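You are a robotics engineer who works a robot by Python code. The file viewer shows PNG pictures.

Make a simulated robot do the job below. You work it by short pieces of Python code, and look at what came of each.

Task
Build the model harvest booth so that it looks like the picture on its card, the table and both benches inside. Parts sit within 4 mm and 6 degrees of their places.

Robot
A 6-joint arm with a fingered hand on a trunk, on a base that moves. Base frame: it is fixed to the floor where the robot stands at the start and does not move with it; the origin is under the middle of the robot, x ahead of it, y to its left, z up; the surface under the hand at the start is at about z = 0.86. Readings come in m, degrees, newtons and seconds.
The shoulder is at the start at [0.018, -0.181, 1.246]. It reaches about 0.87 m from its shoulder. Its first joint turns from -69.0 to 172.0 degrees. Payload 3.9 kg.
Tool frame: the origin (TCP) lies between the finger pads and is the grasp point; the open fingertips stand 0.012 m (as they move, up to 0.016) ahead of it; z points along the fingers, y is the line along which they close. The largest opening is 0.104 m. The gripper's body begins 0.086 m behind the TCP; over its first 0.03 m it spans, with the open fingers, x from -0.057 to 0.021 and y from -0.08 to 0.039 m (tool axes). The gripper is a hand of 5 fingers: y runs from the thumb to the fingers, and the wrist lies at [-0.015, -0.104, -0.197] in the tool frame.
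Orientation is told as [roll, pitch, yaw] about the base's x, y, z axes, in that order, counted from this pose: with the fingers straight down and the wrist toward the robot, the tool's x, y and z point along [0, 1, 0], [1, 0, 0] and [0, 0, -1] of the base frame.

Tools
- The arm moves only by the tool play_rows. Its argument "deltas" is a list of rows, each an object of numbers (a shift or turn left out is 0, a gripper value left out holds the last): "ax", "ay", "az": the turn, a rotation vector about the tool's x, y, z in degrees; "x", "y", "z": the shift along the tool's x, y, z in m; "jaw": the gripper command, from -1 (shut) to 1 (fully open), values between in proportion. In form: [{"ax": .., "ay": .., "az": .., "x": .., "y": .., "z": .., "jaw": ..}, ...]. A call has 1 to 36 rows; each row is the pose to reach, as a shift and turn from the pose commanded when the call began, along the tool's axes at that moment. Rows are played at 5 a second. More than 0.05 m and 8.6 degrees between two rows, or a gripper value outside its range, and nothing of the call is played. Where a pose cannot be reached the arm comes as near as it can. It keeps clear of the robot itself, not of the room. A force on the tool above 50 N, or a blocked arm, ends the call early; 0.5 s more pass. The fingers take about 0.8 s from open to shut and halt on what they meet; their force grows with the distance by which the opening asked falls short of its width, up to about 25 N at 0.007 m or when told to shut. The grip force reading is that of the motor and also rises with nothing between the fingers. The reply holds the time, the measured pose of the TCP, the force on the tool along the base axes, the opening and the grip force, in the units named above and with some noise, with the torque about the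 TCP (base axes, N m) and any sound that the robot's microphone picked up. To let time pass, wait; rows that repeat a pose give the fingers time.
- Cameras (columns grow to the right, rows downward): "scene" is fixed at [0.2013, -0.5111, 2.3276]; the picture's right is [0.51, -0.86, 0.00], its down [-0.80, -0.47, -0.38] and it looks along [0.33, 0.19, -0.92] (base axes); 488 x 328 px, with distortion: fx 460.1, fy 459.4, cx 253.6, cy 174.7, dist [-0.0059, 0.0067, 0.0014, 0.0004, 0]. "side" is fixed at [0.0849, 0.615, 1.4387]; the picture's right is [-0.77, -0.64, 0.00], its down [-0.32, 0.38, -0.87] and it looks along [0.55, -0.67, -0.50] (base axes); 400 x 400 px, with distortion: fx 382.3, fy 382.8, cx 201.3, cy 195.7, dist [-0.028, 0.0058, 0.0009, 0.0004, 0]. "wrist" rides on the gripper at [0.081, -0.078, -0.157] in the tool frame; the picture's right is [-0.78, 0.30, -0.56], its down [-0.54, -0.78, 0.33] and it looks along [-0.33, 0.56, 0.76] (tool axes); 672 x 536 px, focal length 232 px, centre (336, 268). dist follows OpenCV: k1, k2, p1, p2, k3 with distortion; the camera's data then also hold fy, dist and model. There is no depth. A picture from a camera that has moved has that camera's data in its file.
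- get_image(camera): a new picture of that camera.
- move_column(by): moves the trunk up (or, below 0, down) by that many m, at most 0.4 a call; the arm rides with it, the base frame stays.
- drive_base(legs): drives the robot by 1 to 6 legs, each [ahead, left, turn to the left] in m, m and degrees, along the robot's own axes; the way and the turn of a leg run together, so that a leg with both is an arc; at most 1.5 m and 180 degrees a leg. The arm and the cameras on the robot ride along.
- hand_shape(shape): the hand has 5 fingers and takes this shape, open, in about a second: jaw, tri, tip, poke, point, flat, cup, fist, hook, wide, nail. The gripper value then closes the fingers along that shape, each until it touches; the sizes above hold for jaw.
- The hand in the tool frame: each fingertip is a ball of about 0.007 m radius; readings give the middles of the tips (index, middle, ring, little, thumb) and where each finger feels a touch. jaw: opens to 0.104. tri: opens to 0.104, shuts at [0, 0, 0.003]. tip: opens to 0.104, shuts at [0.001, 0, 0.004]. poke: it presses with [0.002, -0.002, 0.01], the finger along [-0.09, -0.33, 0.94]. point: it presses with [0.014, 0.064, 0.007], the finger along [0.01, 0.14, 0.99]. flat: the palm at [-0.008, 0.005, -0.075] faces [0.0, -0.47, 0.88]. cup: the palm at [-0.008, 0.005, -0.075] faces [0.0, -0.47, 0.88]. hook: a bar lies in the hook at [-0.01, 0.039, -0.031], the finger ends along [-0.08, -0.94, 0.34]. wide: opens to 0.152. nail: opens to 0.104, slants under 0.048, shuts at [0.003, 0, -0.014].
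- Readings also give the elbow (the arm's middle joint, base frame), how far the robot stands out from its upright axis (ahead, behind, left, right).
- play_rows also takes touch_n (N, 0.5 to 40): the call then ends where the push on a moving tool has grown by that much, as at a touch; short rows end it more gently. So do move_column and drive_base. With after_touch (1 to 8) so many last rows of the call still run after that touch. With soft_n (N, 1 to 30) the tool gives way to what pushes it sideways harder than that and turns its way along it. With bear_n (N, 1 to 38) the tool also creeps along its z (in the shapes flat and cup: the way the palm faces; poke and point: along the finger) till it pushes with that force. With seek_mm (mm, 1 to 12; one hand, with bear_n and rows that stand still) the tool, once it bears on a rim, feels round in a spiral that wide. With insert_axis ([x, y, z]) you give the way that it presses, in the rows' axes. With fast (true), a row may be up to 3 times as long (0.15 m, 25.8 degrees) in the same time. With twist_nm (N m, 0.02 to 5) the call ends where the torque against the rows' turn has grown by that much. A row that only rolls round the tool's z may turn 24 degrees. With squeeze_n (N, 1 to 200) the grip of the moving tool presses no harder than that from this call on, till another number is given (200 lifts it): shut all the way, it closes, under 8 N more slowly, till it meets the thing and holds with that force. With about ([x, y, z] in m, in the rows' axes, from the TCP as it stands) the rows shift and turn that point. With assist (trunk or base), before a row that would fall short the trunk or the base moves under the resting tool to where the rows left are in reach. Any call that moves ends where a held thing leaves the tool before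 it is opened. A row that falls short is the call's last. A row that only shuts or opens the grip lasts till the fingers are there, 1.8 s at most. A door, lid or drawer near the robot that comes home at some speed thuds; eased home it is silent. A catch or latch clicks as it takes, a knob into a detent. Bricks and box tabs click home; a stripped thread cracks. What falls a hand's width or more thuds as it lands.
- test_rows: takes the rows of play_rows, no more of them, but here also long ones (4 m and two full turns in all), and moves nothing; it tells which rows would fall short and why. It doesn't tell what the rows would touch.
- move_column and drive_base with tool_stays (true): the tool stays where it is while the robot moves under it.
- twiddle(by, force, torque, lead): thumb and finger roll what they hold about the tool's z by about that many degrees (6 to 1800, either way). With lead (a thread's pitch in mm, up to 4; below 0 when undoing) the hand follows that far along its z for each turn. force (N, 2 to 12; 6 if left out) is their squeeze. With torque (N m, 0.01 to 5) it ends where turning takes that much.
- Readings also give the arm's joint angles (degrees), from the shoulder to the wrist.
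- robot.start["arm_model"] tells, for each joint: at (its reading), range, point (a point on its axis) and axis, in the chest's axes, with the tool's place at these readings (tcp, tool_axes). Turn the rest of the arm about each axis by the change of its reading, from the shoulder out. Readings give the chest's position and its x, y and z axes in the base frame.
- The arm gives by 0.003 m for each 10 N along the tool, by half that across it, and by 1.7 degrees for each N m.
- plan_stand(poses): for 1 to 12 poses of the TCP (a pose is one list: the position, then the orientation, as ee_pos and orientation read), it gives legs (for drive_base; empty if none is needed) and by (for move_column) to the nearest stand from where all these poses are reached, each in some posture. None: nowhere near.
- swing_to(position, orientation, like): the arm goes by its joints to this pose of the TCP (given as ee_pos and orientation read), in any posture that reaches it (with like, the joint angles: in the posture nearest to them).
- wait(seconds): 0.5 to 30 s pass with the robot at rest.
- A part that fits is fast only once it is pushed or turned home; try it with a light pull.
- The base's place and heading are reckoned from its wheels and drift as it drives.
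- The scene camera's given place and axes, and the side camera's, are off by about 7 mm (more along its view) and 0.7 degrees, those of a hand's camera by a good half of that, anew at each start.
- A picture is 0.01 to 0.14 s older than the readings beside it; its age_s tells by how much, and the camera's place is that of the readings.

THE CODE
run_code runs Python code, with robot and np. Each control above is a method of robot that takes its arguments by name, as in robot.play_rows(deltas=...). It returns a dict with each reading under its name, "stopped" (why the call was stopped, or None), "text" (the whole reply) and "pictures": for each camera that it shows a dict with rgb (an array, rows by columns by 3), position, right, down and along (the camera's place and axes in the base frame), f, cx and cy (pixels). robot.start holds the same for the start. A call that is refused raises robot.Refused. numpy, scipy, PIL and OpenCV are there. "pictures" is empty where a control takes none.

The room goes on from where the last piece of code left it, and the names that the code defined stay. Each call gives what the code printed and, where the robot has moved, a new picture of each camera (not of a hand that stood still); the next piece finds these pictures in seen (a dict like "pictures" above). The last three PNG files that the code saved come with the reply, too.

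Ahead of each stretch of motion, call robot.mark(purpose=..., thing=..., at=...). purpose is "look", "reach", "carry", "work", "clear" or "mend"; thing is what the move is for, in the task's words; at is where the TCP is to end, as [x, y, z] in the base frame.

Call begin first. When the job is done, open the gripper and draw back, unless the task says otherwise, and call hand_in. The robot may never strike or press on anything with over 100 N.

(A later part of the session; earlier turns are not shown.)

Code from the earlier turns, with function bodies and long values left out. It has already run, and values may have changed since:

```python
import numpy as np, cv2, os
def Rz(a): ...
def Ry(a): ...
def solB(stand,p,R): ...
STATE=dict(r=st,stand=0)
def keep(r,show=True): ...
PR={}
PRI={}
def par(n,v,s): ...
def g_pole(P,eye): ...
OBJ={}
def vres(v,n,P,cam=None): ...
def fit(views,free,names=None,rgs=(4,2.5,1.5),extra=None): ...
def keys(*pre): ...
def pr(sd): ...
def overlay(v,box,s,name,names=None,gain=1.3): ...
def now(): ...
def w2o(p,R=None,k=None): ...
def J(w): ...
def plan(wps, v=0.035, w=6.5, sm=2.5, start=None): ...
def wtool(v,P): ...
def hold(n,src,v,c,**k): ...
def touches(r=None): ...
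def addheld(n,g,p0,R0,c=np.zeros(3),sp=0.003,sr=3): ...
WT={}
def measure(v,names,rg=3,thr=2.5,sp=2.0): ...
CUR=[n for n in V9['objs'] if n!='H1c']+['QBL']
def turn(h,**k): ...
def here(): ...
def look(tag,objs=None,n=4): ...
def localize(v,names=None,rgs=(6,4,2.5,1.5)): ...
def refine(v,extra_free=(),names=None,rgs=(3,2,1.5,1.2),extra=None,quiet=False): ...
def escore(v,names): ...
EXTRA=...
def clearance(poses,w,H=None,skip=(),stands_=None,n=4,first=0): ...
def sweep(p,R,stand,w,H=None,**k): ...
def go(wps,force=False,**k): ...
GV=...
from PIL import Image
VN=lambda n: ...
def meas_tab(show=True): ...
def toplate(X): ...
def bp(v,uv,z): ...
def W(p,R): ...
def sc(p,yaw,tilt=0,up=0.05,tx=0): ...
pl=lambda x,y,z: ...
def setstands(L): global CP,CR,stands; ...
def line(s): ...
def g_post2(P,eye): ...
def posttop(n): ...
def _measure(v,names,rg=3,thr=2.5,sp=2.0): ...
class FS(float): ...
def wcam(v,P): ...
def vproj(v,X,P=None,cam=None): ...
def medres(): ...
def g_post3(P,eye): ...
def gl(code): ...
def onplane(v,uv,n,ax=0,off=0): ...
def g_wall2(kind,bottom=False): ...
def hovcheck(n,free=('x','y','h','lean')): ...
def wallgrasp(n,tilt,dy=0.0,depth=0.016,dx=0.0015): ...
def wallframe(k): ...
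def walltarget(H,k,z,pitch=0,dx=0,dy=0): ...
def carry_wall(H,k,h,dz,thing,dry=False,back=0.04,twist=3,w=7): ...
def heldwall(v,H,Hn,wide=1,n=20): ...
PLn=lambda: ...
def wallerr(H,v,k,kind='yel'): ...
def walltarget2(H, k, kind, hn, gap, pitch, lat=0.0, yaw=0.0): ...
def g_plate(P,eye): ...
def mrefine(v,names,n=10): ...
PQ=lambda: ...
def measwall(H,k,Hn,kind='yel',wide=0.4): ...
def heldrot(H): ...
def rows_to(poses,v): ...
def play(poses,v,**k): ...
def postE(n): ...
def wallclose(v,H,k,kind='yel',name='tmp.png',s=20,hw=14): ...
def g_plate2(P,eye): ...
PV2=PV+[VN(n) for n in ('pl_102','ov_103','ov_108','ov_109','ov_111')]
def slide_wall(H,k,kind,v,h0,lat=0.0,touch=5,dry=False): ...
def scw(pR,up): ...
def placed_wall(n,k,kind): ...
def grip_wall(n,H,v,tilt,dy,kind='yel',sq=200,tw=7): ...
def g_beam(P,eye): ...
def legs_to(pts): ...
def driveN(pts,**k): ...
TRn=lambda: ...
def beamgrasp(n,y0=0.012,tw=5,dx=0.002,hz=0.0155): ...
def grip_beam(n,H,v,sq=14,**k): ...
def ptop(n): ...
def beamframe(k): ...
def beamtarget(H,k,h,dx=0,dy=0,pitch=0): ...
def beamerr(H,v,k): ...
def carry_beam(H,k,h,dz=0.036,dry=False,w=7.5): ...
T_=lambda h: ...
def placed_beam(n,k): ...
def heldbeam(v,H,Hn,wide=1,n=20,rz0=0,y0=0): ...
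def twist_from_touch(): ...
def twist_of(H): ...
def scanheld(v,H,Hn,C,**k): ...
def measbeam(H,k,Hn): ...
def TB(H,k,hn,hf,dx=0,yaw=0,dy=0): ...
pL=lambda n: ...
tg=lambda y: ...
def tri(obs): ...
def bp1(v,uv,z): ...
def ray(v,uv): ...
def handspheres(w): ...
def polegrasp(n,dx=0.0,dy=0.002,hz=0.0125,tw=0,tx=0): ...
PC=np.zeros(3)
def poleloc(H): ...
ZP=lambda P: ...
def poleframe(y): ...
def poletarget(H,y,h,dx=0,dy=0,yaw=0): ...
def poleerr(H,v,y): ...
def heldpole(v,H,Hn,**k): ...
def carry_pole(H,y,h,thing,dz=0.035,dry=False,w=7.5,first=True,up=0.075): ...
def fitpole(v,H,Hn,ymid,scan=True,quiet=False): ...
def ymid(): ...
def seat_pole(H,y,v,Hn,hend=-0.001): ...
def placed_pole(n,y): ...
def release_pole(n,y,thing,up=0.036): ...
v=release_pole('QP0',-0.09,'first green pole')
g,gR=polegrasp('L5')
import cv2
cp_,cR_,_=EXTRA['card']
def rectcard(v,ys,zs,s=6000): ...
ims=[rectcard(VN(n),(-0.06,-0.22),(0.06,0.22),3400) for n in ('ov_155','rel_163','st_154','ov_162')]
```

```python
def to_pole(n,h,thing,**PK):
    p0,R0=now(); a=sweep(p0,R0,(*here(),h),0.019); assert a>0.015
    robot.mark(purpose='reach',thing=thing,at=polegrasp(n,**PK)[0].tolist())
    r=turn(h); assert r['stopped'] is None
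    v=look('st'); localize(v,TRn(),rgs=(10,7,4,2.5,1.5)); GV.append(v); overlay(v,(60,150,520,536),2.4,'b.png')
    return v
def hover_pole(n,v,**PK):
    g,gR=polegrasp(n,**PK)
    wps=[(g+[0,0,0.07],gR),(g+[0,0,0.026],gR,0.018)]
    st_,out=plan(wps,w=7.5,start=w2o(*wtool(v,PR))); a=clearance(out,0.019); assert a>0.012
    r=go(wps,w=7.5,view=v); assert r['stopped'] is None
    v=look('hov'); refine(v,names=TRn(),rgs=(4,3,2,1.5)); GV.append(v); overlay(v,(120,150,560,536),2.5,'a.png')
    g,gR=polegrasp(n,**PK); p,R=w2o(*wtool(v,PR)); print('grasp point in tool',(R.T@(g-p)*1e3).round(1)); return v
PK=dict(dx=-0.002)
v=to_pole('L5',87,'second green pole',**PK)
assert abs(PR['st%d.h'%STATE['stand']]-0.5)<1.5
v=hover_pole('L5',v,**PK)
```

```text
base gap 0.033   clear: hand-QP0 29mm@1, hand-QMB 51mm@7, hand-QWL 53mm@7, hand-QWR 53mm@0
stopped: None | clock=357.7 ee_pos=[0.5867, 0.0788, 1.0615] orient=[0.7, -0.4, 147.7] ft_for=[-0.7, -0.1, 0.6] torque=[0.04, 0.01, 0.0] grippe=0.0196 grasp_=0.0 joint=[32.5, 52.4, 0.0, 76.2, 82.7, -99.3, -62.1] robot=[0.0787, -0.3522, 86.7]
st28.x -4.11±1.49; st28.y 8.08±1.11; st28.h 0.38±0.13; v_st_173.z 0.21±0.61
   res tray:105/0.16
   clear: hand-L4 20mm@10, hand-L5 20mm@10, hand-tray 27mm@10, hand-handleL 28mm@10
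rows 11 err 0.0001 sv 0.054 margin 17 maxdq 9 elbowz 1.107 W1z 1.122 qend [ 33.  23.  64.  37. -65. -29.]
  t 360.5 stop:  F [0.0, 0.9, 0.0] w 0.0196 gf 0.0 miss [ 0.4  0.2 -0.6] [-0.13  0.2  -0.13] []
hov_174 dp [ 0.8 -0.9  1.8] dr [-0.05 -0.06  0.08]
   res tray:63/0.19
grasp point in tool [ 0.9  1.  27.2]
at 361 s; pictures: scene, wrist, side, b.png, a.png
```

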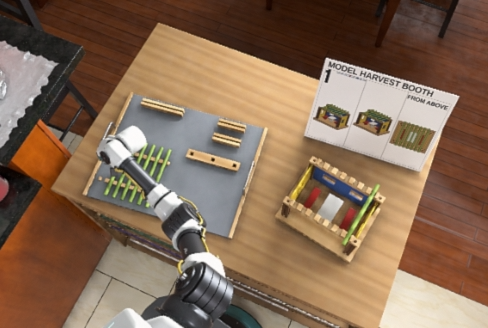

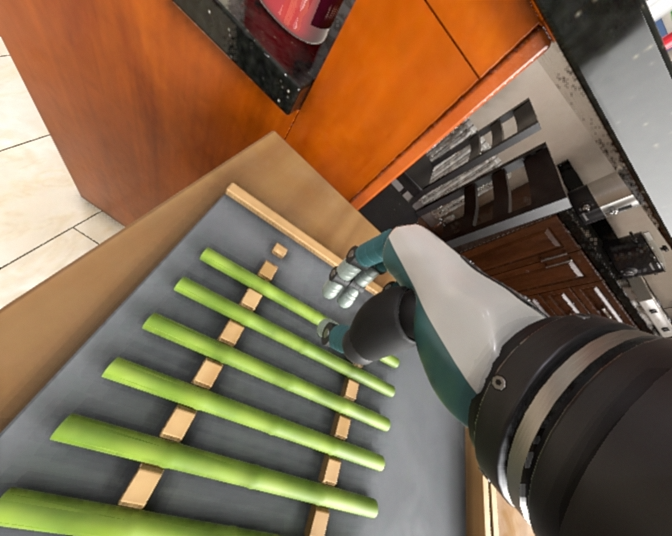

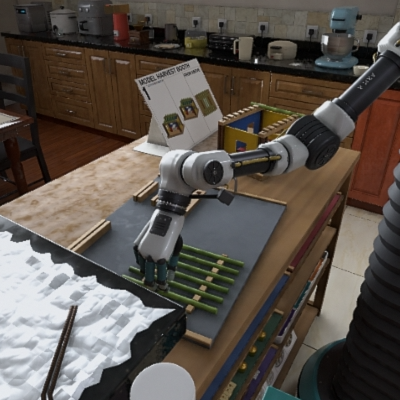

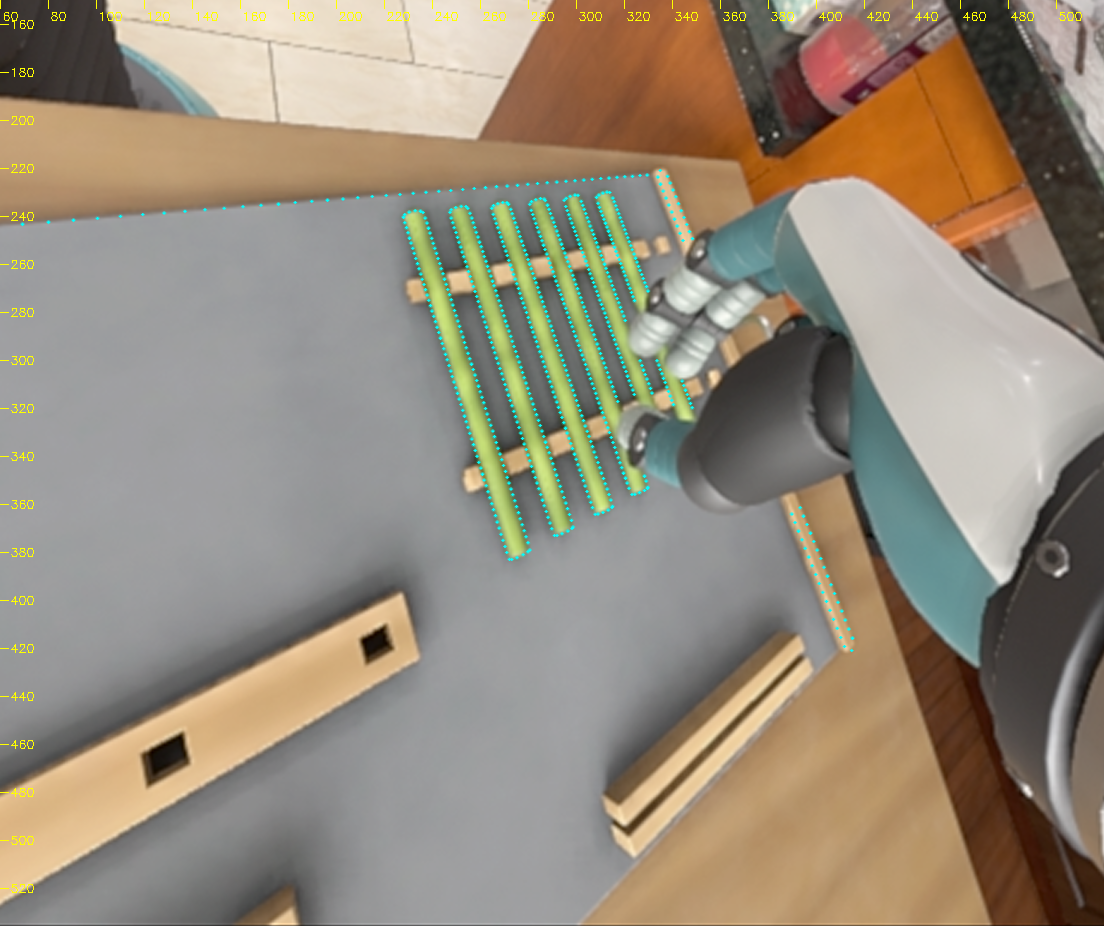

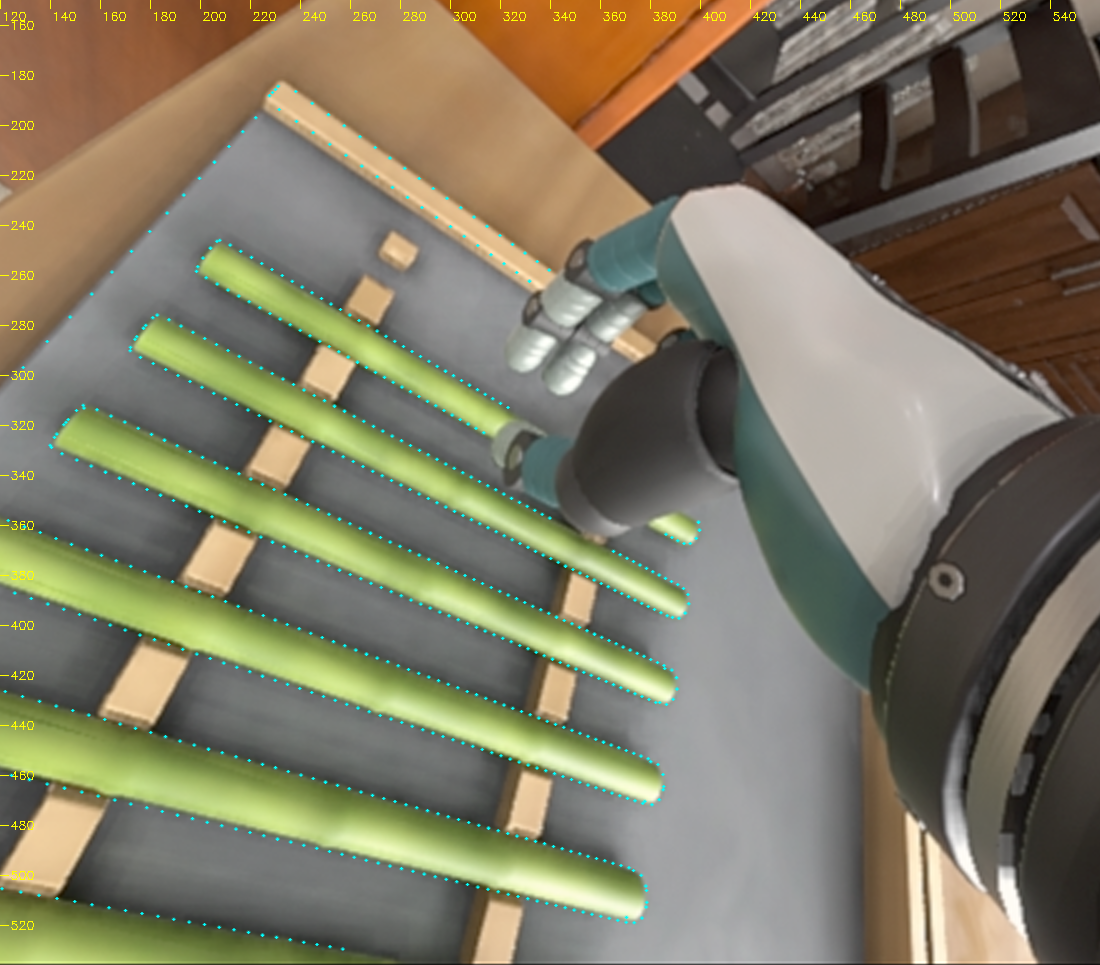

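```python
def grip_pole(n,v,H,**PK):
    g,gR=polegrasp(n,hz=0.013,**PK)
    r=go([(g+[0,0,0.016],gR,0.006),(g,gR,0.0045)],sm=1,view=v,touch_n=3); print(touches()); assert r['stopped'] is None
    v=look('low'); refine(v,names=TRn()); GV.append(v); p,R=w2o(*wtool(v,PR)); e=R.T@(polegrasp(n,hz=0.012,**dict(PK,dy=0.0012))[0]-p); print('grasp point in tool',(e*1e3).round(1))
    assert abs(e[1])<0.003 and -0.0015<e[2]<0.003
    c=dict(z=float(e[2]),y=float(e[1]))
    r=keep(robot.play_rows(deltas=[dict(c,y=c['y']/2),dict(c,jaw=-1),dict(c,jaw=-1)],squeeze_n=7),False); STATE['pred']=None; T=touches()
    print(r['clock'],r['stopped'],'w',r['gripper_width'],'gf',r['grasp_force'],r['ft_force'],T); print((np.array(r['fingertips'])[[0,1,4]]*1e3).tolist())
    CUR.remove(n); v=look('grip'); refine(v,names=TRn()); hold(H,n,v,PC); a,tw,pt=poleloc(H); print('pole in tool',(a*1e3).round(1),round(tw,1),round(pt,1)); v['objs'].append(H)
    overlay(v,(190,220,440,390),4.4,'a.png',gain=1.3); return v
v=grip_pole('L5',v,'HQ0',**PK)
for h in range(20,38,3):
    s_=(*here(),h); print(h,[None if x is None else (round(float(x[1]),3),round(x[2])) for x in (solB(s_,*poletarget('HQ0',-0.06,z)) for z in (0,0.035))])
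```

```text
rows 7 err 0.0001 sv 0.066 margin 45 maxdq 1 elbowz 1.109 W1z 1.099 qend [ 34.  22.  58.  38. -61. -33.]
  t 362.2 stop:  F [-0.3, -0.3, 0.0] w 0.0196 gf 0.1 miss [ 0.1  2.5 -0.3] [ 0.08 -0.19 -0.01] []
[None, None, None, None, None]
low_175 dp [ 0.4 -1.2  0.6] dr [-0.06 -0.06  0.04]
   res tray:53/0.20
grasp point in tool [ 0.7 -1.9  1.3]
363.9 None w 0.01 gf 7.4 [0.0, -0.2, 2.6] [[0.0086, 0.0048, 0.0053], [-0.0093, 0.0047, 0.0061], None, None, [0.0003, -0.0073, 0.0064]]
[[8.7, 9.9, 2.8], [-9.2, 9.700000000000001, 2.7], [-0.4, -11.6, 2.0]]
grip_176 dp [ 0.7 -1.3  0.5] dr [-0.   -0.03  0.02]
   res tray:54/0.11
pole in tool [-1.7 -2.2  6.2] 0.0 -0.3
20 [(0.056, 13), (0.059, 10)]
23 [(0.058, 15), (0.059, 12)]
26 [(0.057, 18), (0.057, 15)]
29 [(0.054, 22), (0.053, 19)]
32 [(0.049, 28), (0.046, 26)]
35 [(0.04, 35), (0.036, 35)]
at 364 s; pictures: scene, wrist, side, a.png
```

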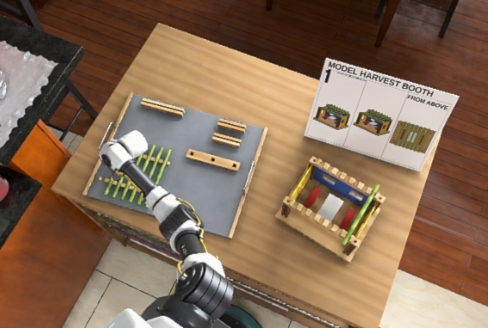

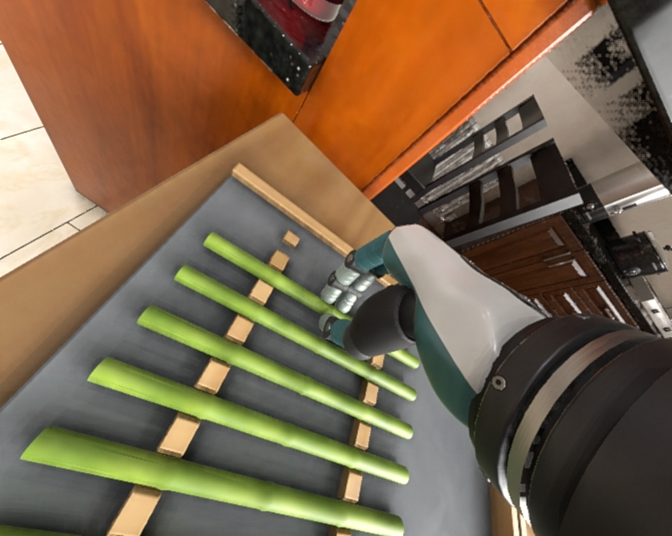

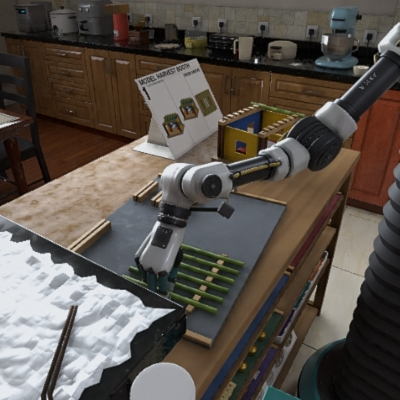

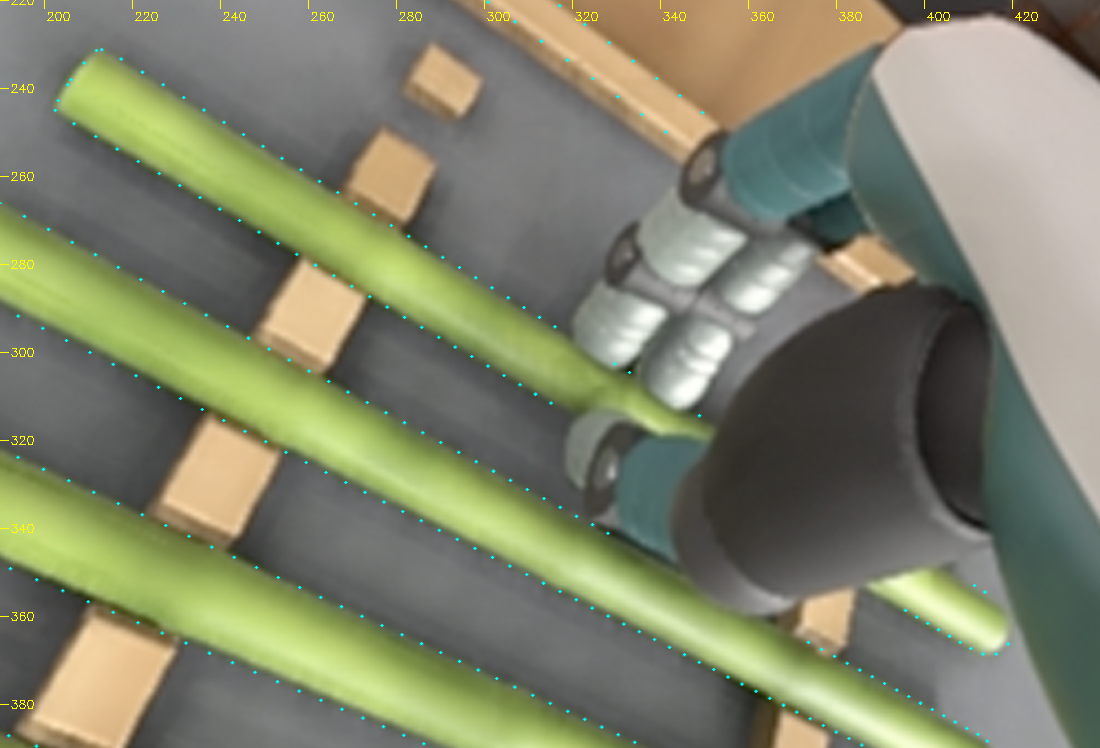

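```python
PR['HQ0.z']=0.001
u=carry_pole('HQ0',-0.06,28,'second green pole',up=0.065)
fitpole(u,'HQ0','HQ1',ymid()); print((np.array(STATE['r']['fingertips'])[[0,1,4]]*1e3).tolist())
```

```text
clear: held-L4 47mm@4, hand-L4 48mm@4, held-blocks 50mm@4, hand-L3 56mm@4
   base gap 0.035   clear: held-QMF 28mm@23, held-QMB 28mm@24, hand-QP0 30mm@24, held-QP0 33mm@24
rows 12 err 0.0001 sv 0.055 margin 18 maxdq 8 elbowz 1.109 W1z 1.099 qend [ 33.  51.  76.  80. -97. -61.]
   test: every row is in reach
rows 12 err 0.0001 sv 0.055 margin 18 maxdq 8 elbowz 1.109 W1z 1.099 qend [ 33.  51.  76.  80. -97. -61.]
  t 366.8 stop:  F [-0.2, 0.2, -0.6] w 0.01 gf 7.0 miss [-0.7 -0.7 -0.8] [ 0.12  0.14 -0.03] []
[[0.0088, 0.0047, 0.0052], [-0.0087, 0.0047, 0.0048], None, None, [0.0, -0.0059, 0.0046]]
   car_177 score 4.14 pole in tool [-0.4 -1.8 10.5] twist 0.70 pitch 1.74 d 12.40 res 0.29 sd x 0.35 z 0.60
[[9.1, 10.6, 4.1000000000000005], [-8.6, 9.9, 2.7], [-0.1, -10.6, 1.6]]
at 367 s; pictures: scene, wrist, side, tmp.png
```

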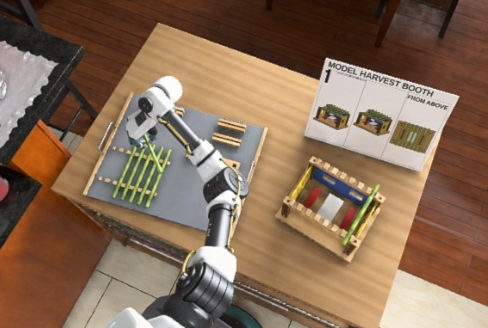

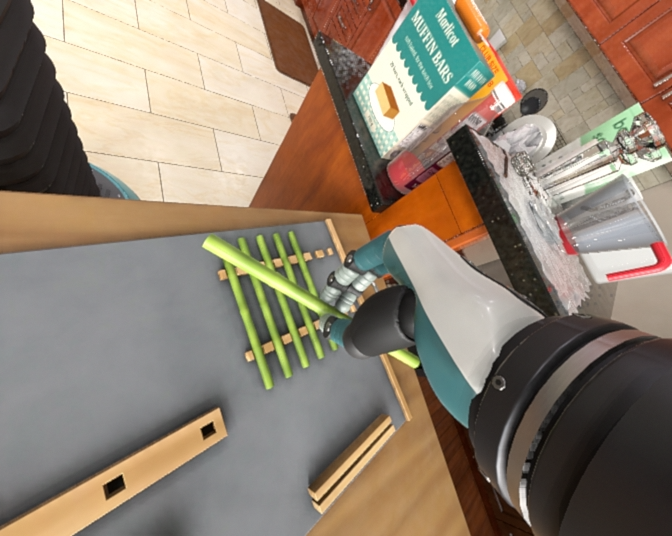

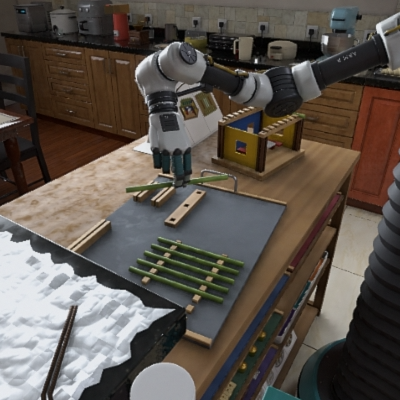

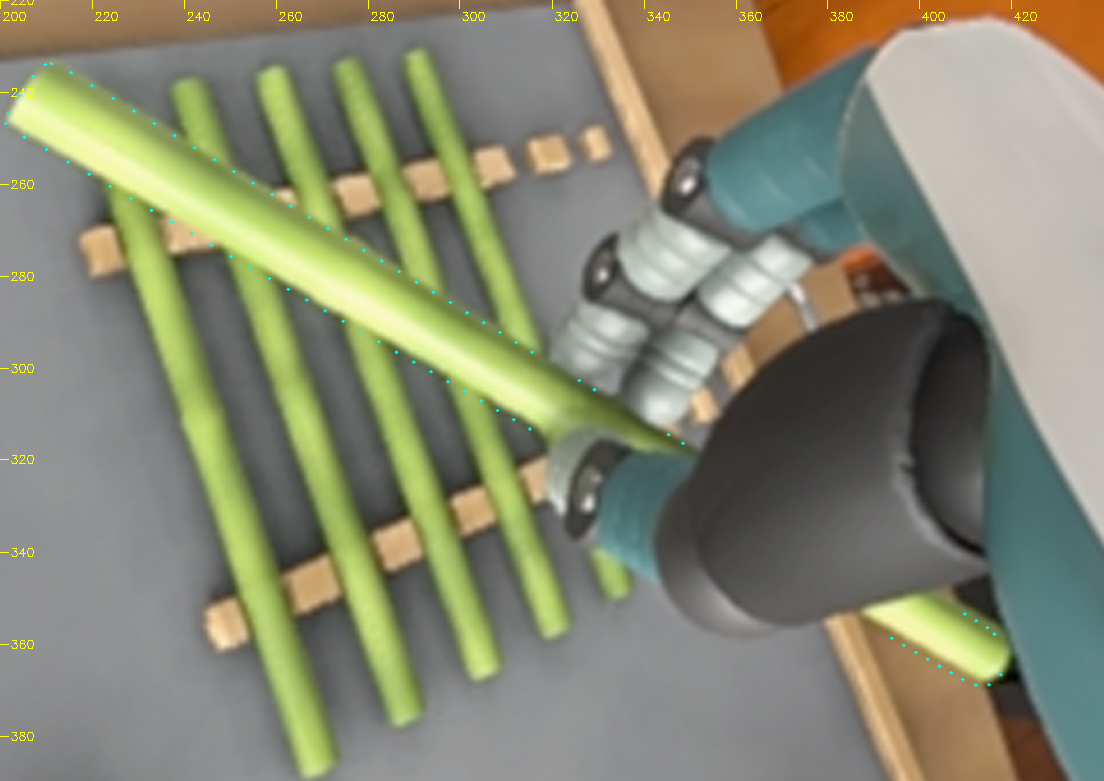

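```python
def over_booth(H,Hn,y,h):
    p0,R0=now(); a=sweep(p0,R0,(*here(),h),0.01,H); assert a>0.012
    r=turn(h); T=touches(); assert r['stopped'] is None and T[4] is not None
    v=look('st',CUR+[H]); localize(v,PLn(),rgs=(10,7,4,2.5,1.5)); mrefine(v,PQ(),n=6); fitpole(v,H,Hn,ymid()); c,o=poleerr(Hn,v,y); overlay(v,(130,120,480,450),3.2,'a.png'); return v
v=over_booth('HQ1','HQ2',-0.06,28)
```

```text
base gap 0.035   clear: held-QMF 21mm@22, held-QMB 27mm@24, held-QP0 29mm@24, held-QFL 29mm@17
stopped: None | clock=369.8 ee_pos=[0.7219, -0.5335, 1.0578] orient=[-0.3, -0.2, 88.1] ft_for=[-0.6, -0.1, -0.3] torque=[-0.01, 0.0, 0.02] grippe=0.01 grasp_=7.6 joint=[31.9, 51.0, 0.0, 78.0, 80.6, -97.0, -59.8] robot=[0.0794, -0.35, 29.4]
    touch: [[0.0092, 0.0052, 0.0054], [-0.0087, 0.0051, 0.0053], -, -, [0.0001, -0.0062, 0.005]]
st29.x -2.56±1.08; st29.y 3.80±1.01; st29.h 0.24±0.10; v_st_178.z 0.27±0.07
   res plate:123/0.08 tray:290/0.41 QBR:71/0.48 QFL:1/0.29 QB1:87/0.23 QB2:94/0.82 QTB:107/0.34 QWR:236/0.22 QWL:169/0.22 QWB:59/0.29 QMB:123/0.33 QMF:406/0.26 QP0:118/0.70
st_178 dp [-0.   0.   0.3] dr [-0.05 -0.14 -0.  ]
   res plate:123/0.11 tray:290/0.53 QBR:69/0.40 QFL:1/0.26 QB1:81/0.19 QB2:82/0.66 QTB:96/0.28 QWR:234/0.23 QWL:166/0.23 QWB:57/0.27 QMB:121/0.33 QMF:398/0.25 QP0:108/0.58
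   st_178 score 4.64 pole in tool [ 0.1 -1.7  9.2] twist 0.80 pitch 2.30 d 11.01 res 0.19 sd x 0.33 z 0.60
along 4.24; front (y,h) [12.44 27.41] back [12.71 35.1 ]
at 370 s; pictures: scene, wrist, side, tmp.png, a.png
```

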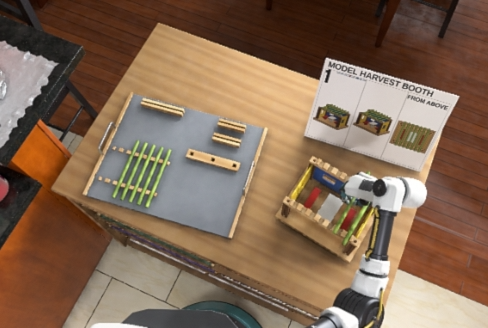

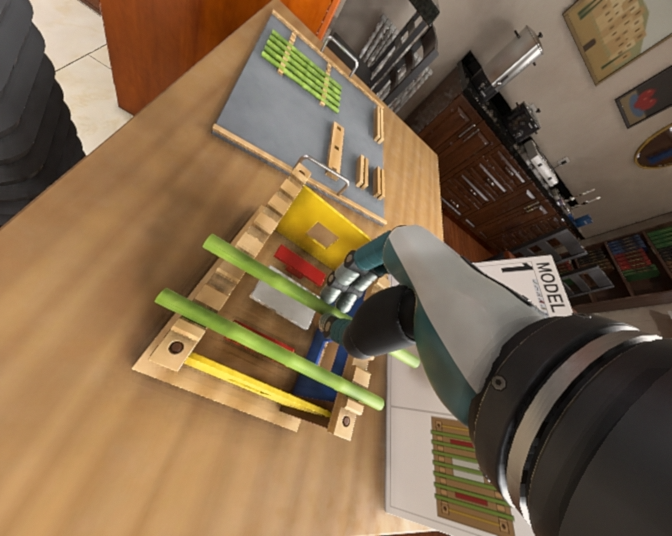

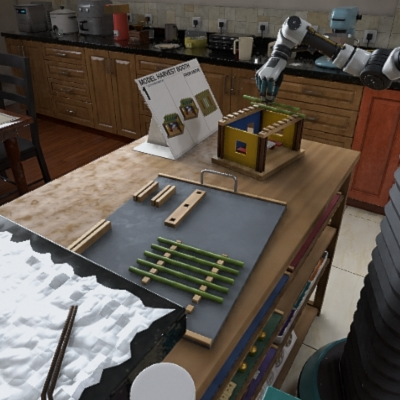

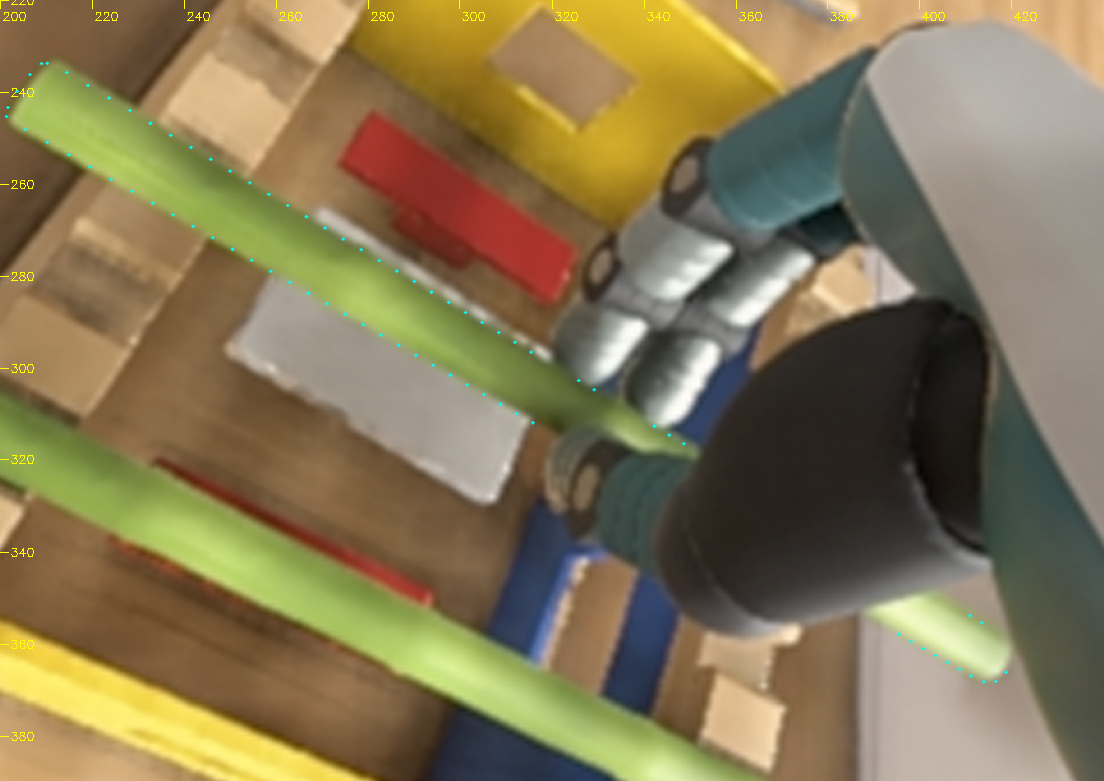

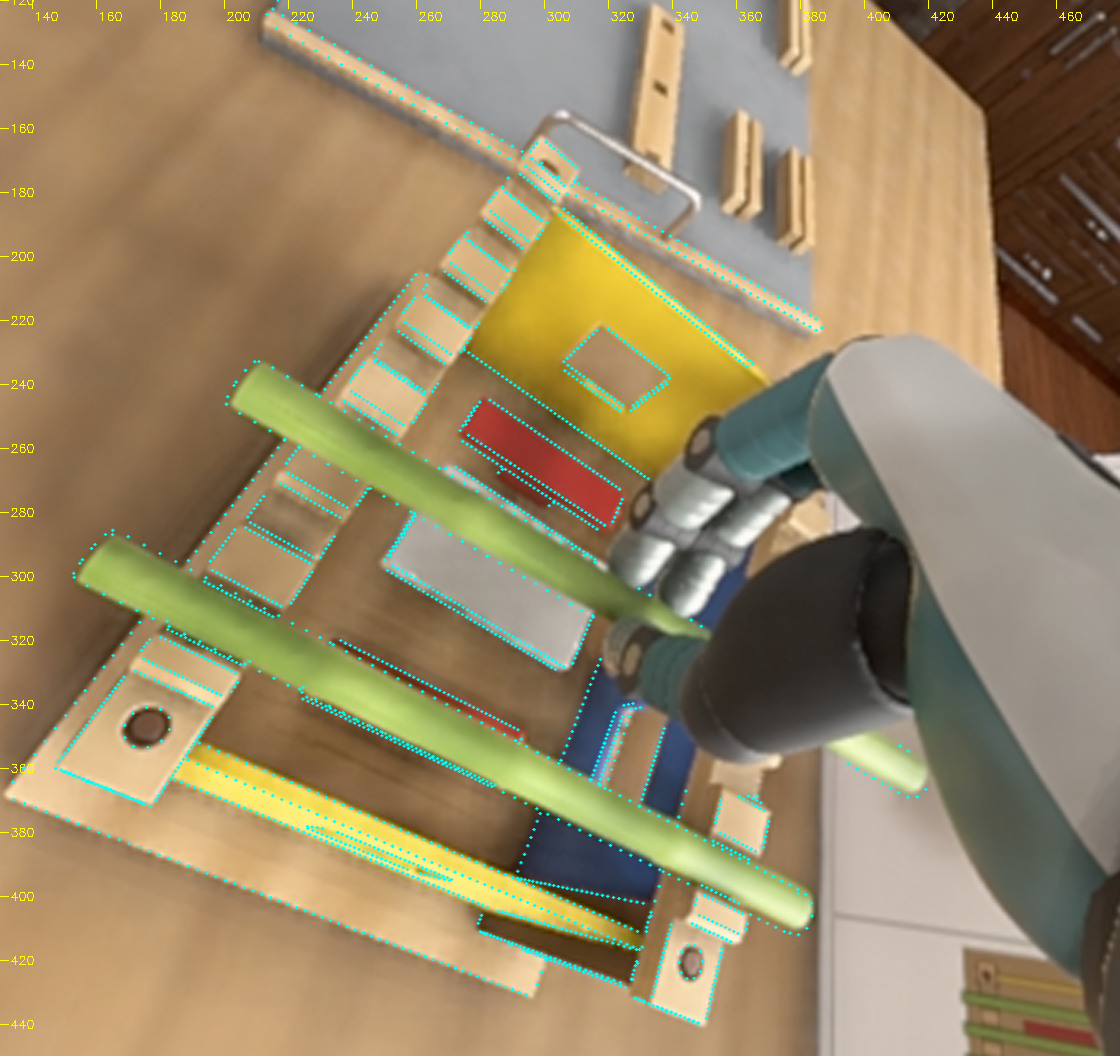

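```python
def trackpole(v,H0,Hn):
    a,B=OBJ[H0]['loc'](PR); addheld(Hn,g_pole,a,B,PC,sp=0.002,sr=5)
    PRI[Hn+'.rx']=(0,0.05); PRI[Hn+'.x']=(0,0.0008); PRI[Hn+'.z']=(0,0.0005); PRI[Hn+'.ry']=(0,0.3); v['objs']=[m for m in v['objs'] if m[0]!='H']+[Hn]; ks=keys(Hn)
    d0,pd0=PR['pole.d'],PRI['pole.d']; PR['pole.d']=0.012; PRI['pole.d']=(0.012,0.002); WT[Hn]=0.5
    try:
        measure(v,[Hn],2); L=[]
        for rz in np.arange(-8,8.1,0.5):
            for y in (-0.002,-0.001,0,0.001,0.002):
                PR.update({k:0 for k in ks}); PR[Hn+'.rz']=rz; PR[Hn+'.y']=y; L.append((escore(v,[Hn]),rz,y))
        s_,rz,y=max(L); PR.update({k:0 for k in ks}); PR[Hn+'.rz']=rz; PR[Hn+'.y']=y
        sd=fit([v],ks+['pole.d'],names=[Hn],rgs=(3,2,1.5,1.5)); a,tw,pt=poleloc(Hn); s_=escore(v,[Hn]); res=np.median(np.abs(vres(v,Hn,PR)))
        print('  ',v['name'],'score %.2f pole in tool'%s_,(a*1e3).round(1),'twist %.2f pitch %.2f d %.2f'%(tw,pt,PR['pole.d']*1e3),'res %.2f'%res,'ymid %.1f'%(ymid()*1e3))
        overlay(v,(190,220,440,390),4.4,'tmp.png',names=[Hn],gain=1.2)
    finally: PR['pole.d']=d0; PRI['pole.d']=pd0
    return s_,res
def seat_pole(H,H0,y,v,Hn,hend=-0.0005):
    wps=[(*poletarget(H,y,0.014),0.008),(*poletarget(H,y,hend),0.004)]
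    st_,out=plan(wps,w=2.5,sm=1.2,start=w2o(*wtool(v,PR))); a=clearance(out,0.009,None); assert a>0.002
    r=go(wps,w=2.5,sm=1.2,view=v,touch_n=2.5); print(touches())
    v=look('seat',CUR+[H]); 
    for a in 'xyz': PRI[v['nz']+'.r'+a]=(0,0.3)
    mrefine(v,PQ(),n=5); trackpole(v,H0,Hn); c,o=poleerr(Hn,v,y); return v,c,o
s_,res=trackpole(v,'HQ0','HQ2'); poleerr('HQ2',v,-0.06); assert s_>4 and res<0.6
v,c,o=seat_pole('HQ2','HQ0',-0.06,v,'HQ3')
```

```text
st_178 score 4.64 pole in tool [-1.1 -2.7  7.2] twist -0.50 pitch -0.26 d 11.06 res 0.30 ymid -1.5
along 5.44; front (y,h) [ 9.5  33.17] back [13.41 33.7 ]
   clear: hand-QP0 7mm@7, hand-QMB 32mm@7, hand-QWR 41mm@7, hand-QMF 52mm@7
rows 8 err 0.0001 sv 0.054 margin 18 maxdq 1 elbowz 1.178 W1z 1.254 qend [ 27.  52.  76.  81. -92. -63.]
  t 372.7 stop:  F [0.0, -0.1, 2.2] w 0.01 gf 6.9 miss [-0.1 -0.1  0.9] [ 0.28  0.07 -0.05] []
[[0.0092, 0.0052, 0.005], [-0.009, 0.0055, 0.0049], None, None, [-0.0002, -0.006, 0.005]]
seat_179 dp [-0.1  0.3 -0.4] dr [-0.11 -0.34  0.02]
   res QBR:66/0.30 QFL:3/0.17 QFR:20/0.64 QB1:91/0.23 QB2:81/0.46 QTB:76/0.20 QWR:257/0.23 QWL:174/0.29 QWB:13/0.75 QMB:120/0.30 QMF:431/0.37 QP0:101/0.76
   seat_179 score 4.13 pole in tool [-1.2 -2.6  7.1] twist -0.10 pitch -0.25 d 10.76 res 0.51 ymid -1.6
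along -0.07; front (y,h) [ 0.86 -0.32] back [-0.35  0.44]
at 373 s; pictures: scene, wrist, side, tmp.png
```

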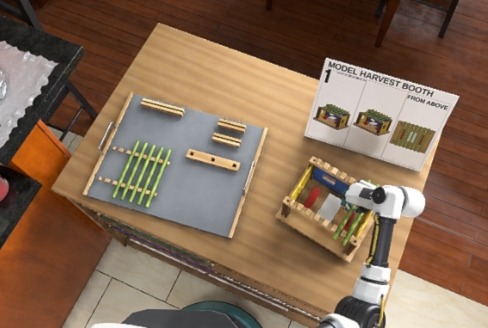

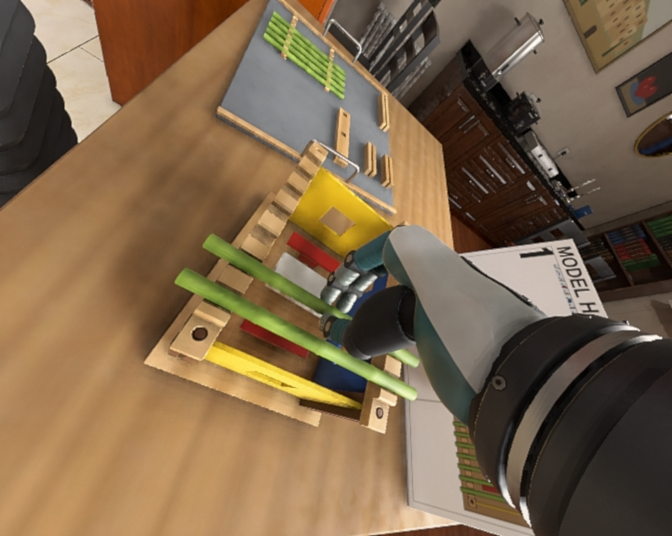

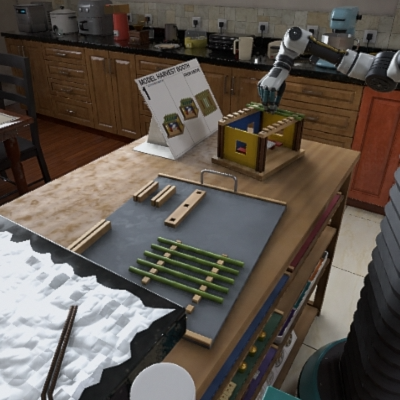

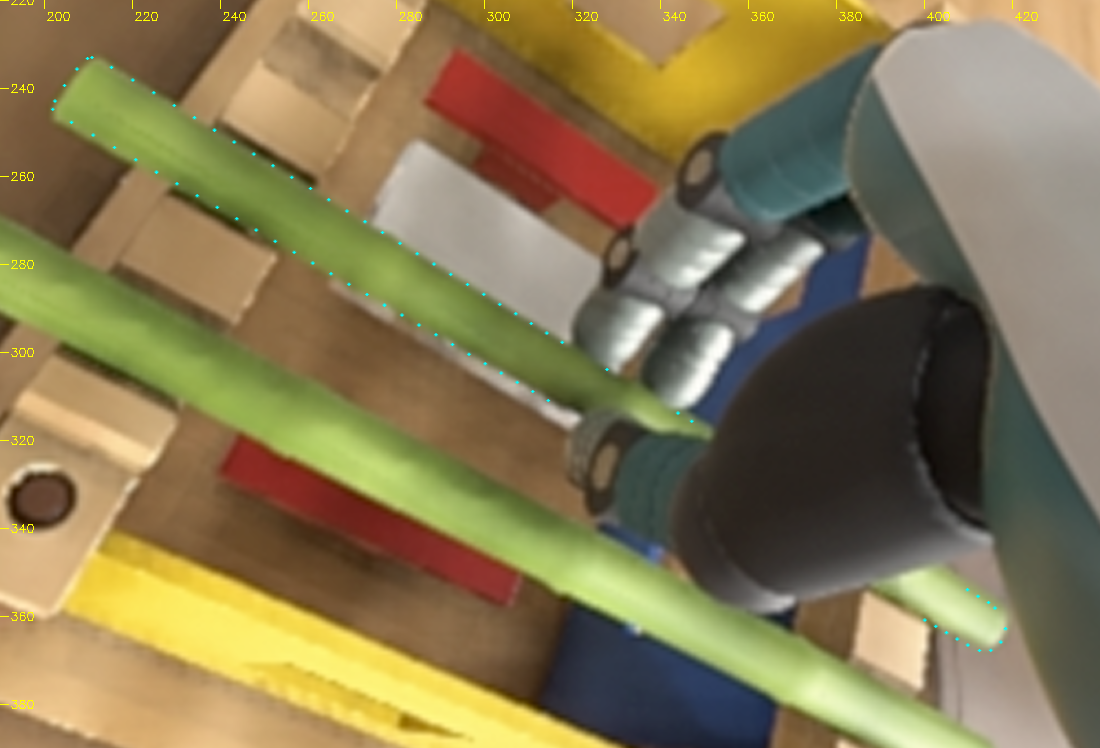

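```python
def release_pole(n,y,thing,up=0.036):
    p0,R0=now(); placed_pole(n,y); tgt=p0+[0,0,up]
    robot.mark(purpose='clear',thing=thing,at=tgt.tolist())
    r=go([(p0+[0,0,0.014],R0,0.008),(tgt,R0)],pre=[dict(jaw=J(0.018))],sm=1.2); print(touches(),(np.array(r['fingertips'])[[0,1,4]]*1e3).tolist())
    v=look('rel'); mrefine(v,[m for m in PQ() if m[:2]!='QP'],n=5); Ns=[m for m in CUR if m[:2]=='QP']; d0=PR['pole.d']; PR['pole.d']=0.0118
    sd=fit([v],keys(*Ns),names=Ns,rgs=(4,3,2,1.5)); PV2.append(v)
    for m in Ns: print('  ',m,'along %.1f side %.1f up %.1f yaw %.1f'%(PR[m+'.x']*1e3,PR[m+'.y']*1e3,PR[m+'.z']*1e3,PR[m+'.rz']))
    overlay(v,(60,150,460,500),2.8,'a.png',names=[m for m in CUR if m[:2] in('QP','QM')],gain=1.3); PR['pole.d']=d0; return v
def headings(n):
    g,gR=polegrasp(n)
    print(n,[(h,)+tuple(None if x is None else (round(float(x[1]),3),round(x[2])) for x in (solB((*here(),h),g+[0,0,z],gR) for z in (0,))) for h in range(48,96,4)])
v=release_pole('QP1',-0.06,'second green pole'); headings('L4')
```

```text
rows 4 err 0.0001 sv 0.053 margin 20 maxdq 2 elbowz 1.180 W1z 1.257 qend [ 29.  54.  79.  84. -95. -59.]
  t 374.7 stop:  F [0.2, -0.6, 0.5] w 0.019 gf 0.1 miss [-0.5  0.2  0.4] [-0.09 -0.11  0.12] []
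[None, None, None, None, None] [[9.0, 15.9, 4.3], [-9.1, 15.100000000000001, 2.6], [-0.3, -16.400000000000002, 2.9]]
rel_180 dp [ 0.4 -0.  -1.8] dr [-0.01 -0.16 -0.02]
   res QBR:50/0.38 QFL:4/0.12 QFR:16/0.67 QB1:77/0.22 QB2:79/0.48 QTB:54/0.12 QWR:233/0.18 QWL:160/0.21 QWB:34/0.41 QMB:96/0.25 QMF:374/0.31
   QP0 along 0.7 side -0.4 up 0.0 yaw 0.0
   QP1 along -0.4 side -0.4 up -0.1 yaw 0.0
L4 [(48, None), (52, None), (56, None), (60, None), (64, None), (68, (0.026, 26)), (72, (0.046, 31)), (76, (0.059, 35)), (80, (0.068, 40)), (84, (0.074, 45)), (88, (0.076, 50)), (92, (0.076, 55))]
at 375 s; pictures: scene, wrist, side, a.png
```

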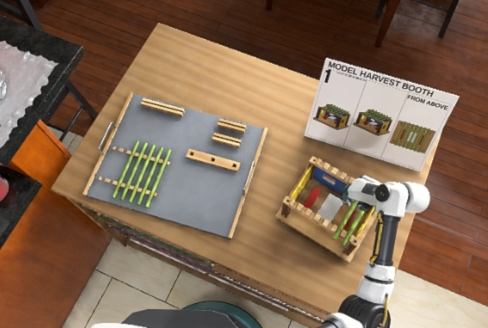

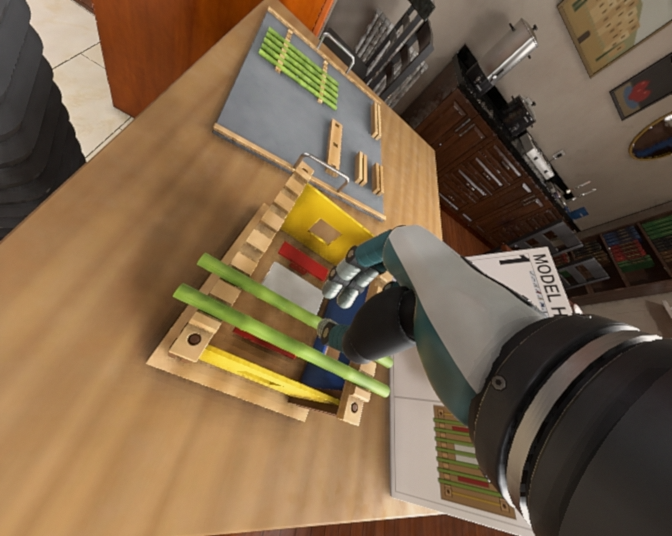

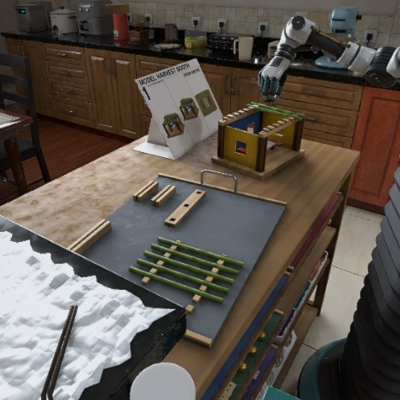

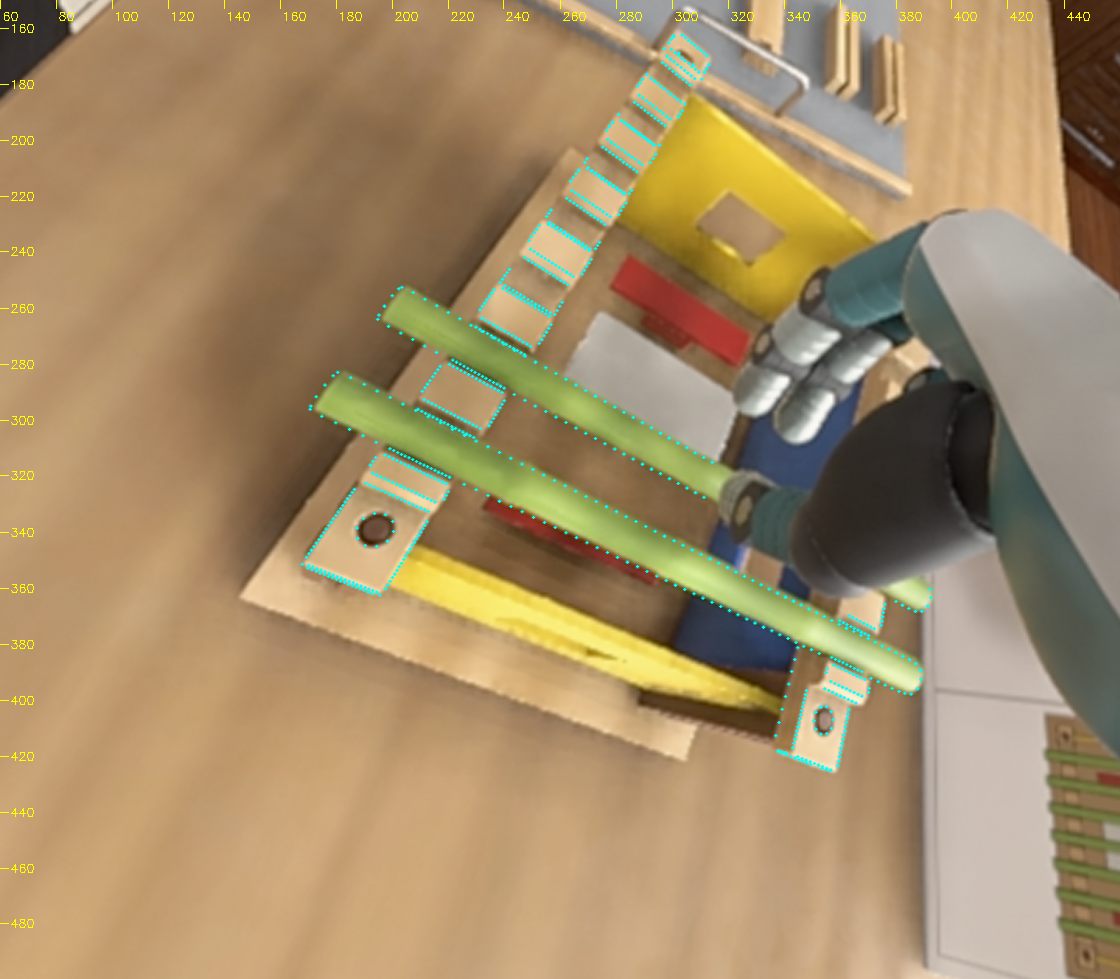

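```python
v=to_pole('L4',80,'third green pole',**PK)
v=hover_pole('L4',v,**PK)
g,gR=polegrasp('L4',**PK); p,R=w2o(*wtool(v,PR)); e=R.T@(g-p); assert np.abs(e[:2]).max()<0.004 and abs(e[2]-0.026)<0.003
v=grip_pole('L4',v,'HR0',**PK)
def placeh(H,y):
    print([(h,)+tuple(None if x is None else (round(float(x[1]),3),round(x[2])) for x in (solB((*here(),h),*poletarget(H,y,z)) for z in (0.035,))) for h in range(23,46,3)])
placeh('HR0',-0.03)
```

```text
base gap 0.034   clear: hand-QP1 30mm@1, hand-QP0 31mm@0, hand-QMB 52mm@6, hand-QWL 53mm@6
stopped: None | clock=377.2 ee_pos=[0.6382, 0.0089, 1.0585] orient=[-0.1, -0.2, 136.7] ft_for=[-0.6, 0.1, -0.2] torque=[-0.01, -0.01, -0.02] grippe=0.019 grasp_=0.1 joint=[28.8, 54.3, 0.0, 80.0, 83.9, -94.6, -58.3] robot=[0.0861, -0.3551, 79.0]
st30.x -1.45±1.34; st30.y 4.25±1.09; st30.h 0.31±0.13; v_st_181.z 0.62±0.31
   res tray:126/0.14
   clear: hand-L3 20mm@11, hand-L4 20mm@11, hand-tray 27mm@11, hand-tabletop 32mm@11
rows 12 err 0.0000 sv 0.054 margin 21 maxdq 8 elbowz 1.108 W1z 1.125 qend [ 37.  16.  61.  33. -67. -34.]
  t 380.0 stop:  F [0.1, -0.5, -0.2] w 0.019 gf 0.0 miss [ 0.4 -1.7 -0.9] [ 0.03 -0.05  0.37] []
hov_182 dp [-0.6  2.3  1.1] dr [-0.04 -0.04  0.01]
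   res tray:67/0.17
grasp point in tool [-0.  -0.6 26.2]
rows 6 err 0.0001 sv 0.068 margin 38 maxdq 1 elbowz 1.108 W1z 1.101 qend [ 37.  15.  56.  34. -63. -37.]
  t 381.6 stop:  F [0.4, -0.3, -0.5] w 0.0191 gf 0.1 miss [ 0.9 -0.3 -1.9] [-0.05  0.02 -0.12] []
[None, None, None, None, None]
low_183 dp [-0.9  0.8  1.8] dr [-0.05 -0.04  0.04]
   res tray:65/0.16
grasp point in tool [ 0.2 -1.3  0.8]
383.2 None w 0.0088 gf 6.8 [0.1, 0.0, 0.6] [[0.0096, 0.0052, 0.0054], [-0.0092, 0.0046, 0.0044], None, None, [-0.0001, -0.0059, 0.0047]]
[[9.4, 9.5, 4.1000000000000005], [-9.2, 10.4, 3.2], [0.1, -12.4, 1.4]]
grip_184 dp [-0.6  0.9  0.8] dr [-0.07 -0.06  0.03]
   res tray:64/0.16
pole in tool [-1.9 -1.8  6.8] -0.2 0.0
[(23, (0.066, 12)), (26, (0.064, 15)), (29, (0.059, 20)), (32, (0.051, 26)), (35, (0.04, 35)), (38, (0.021, 49)), (41, None), (44, None)]
at 383 s; pictures: scene, wrist, side, b.png, a.png
```

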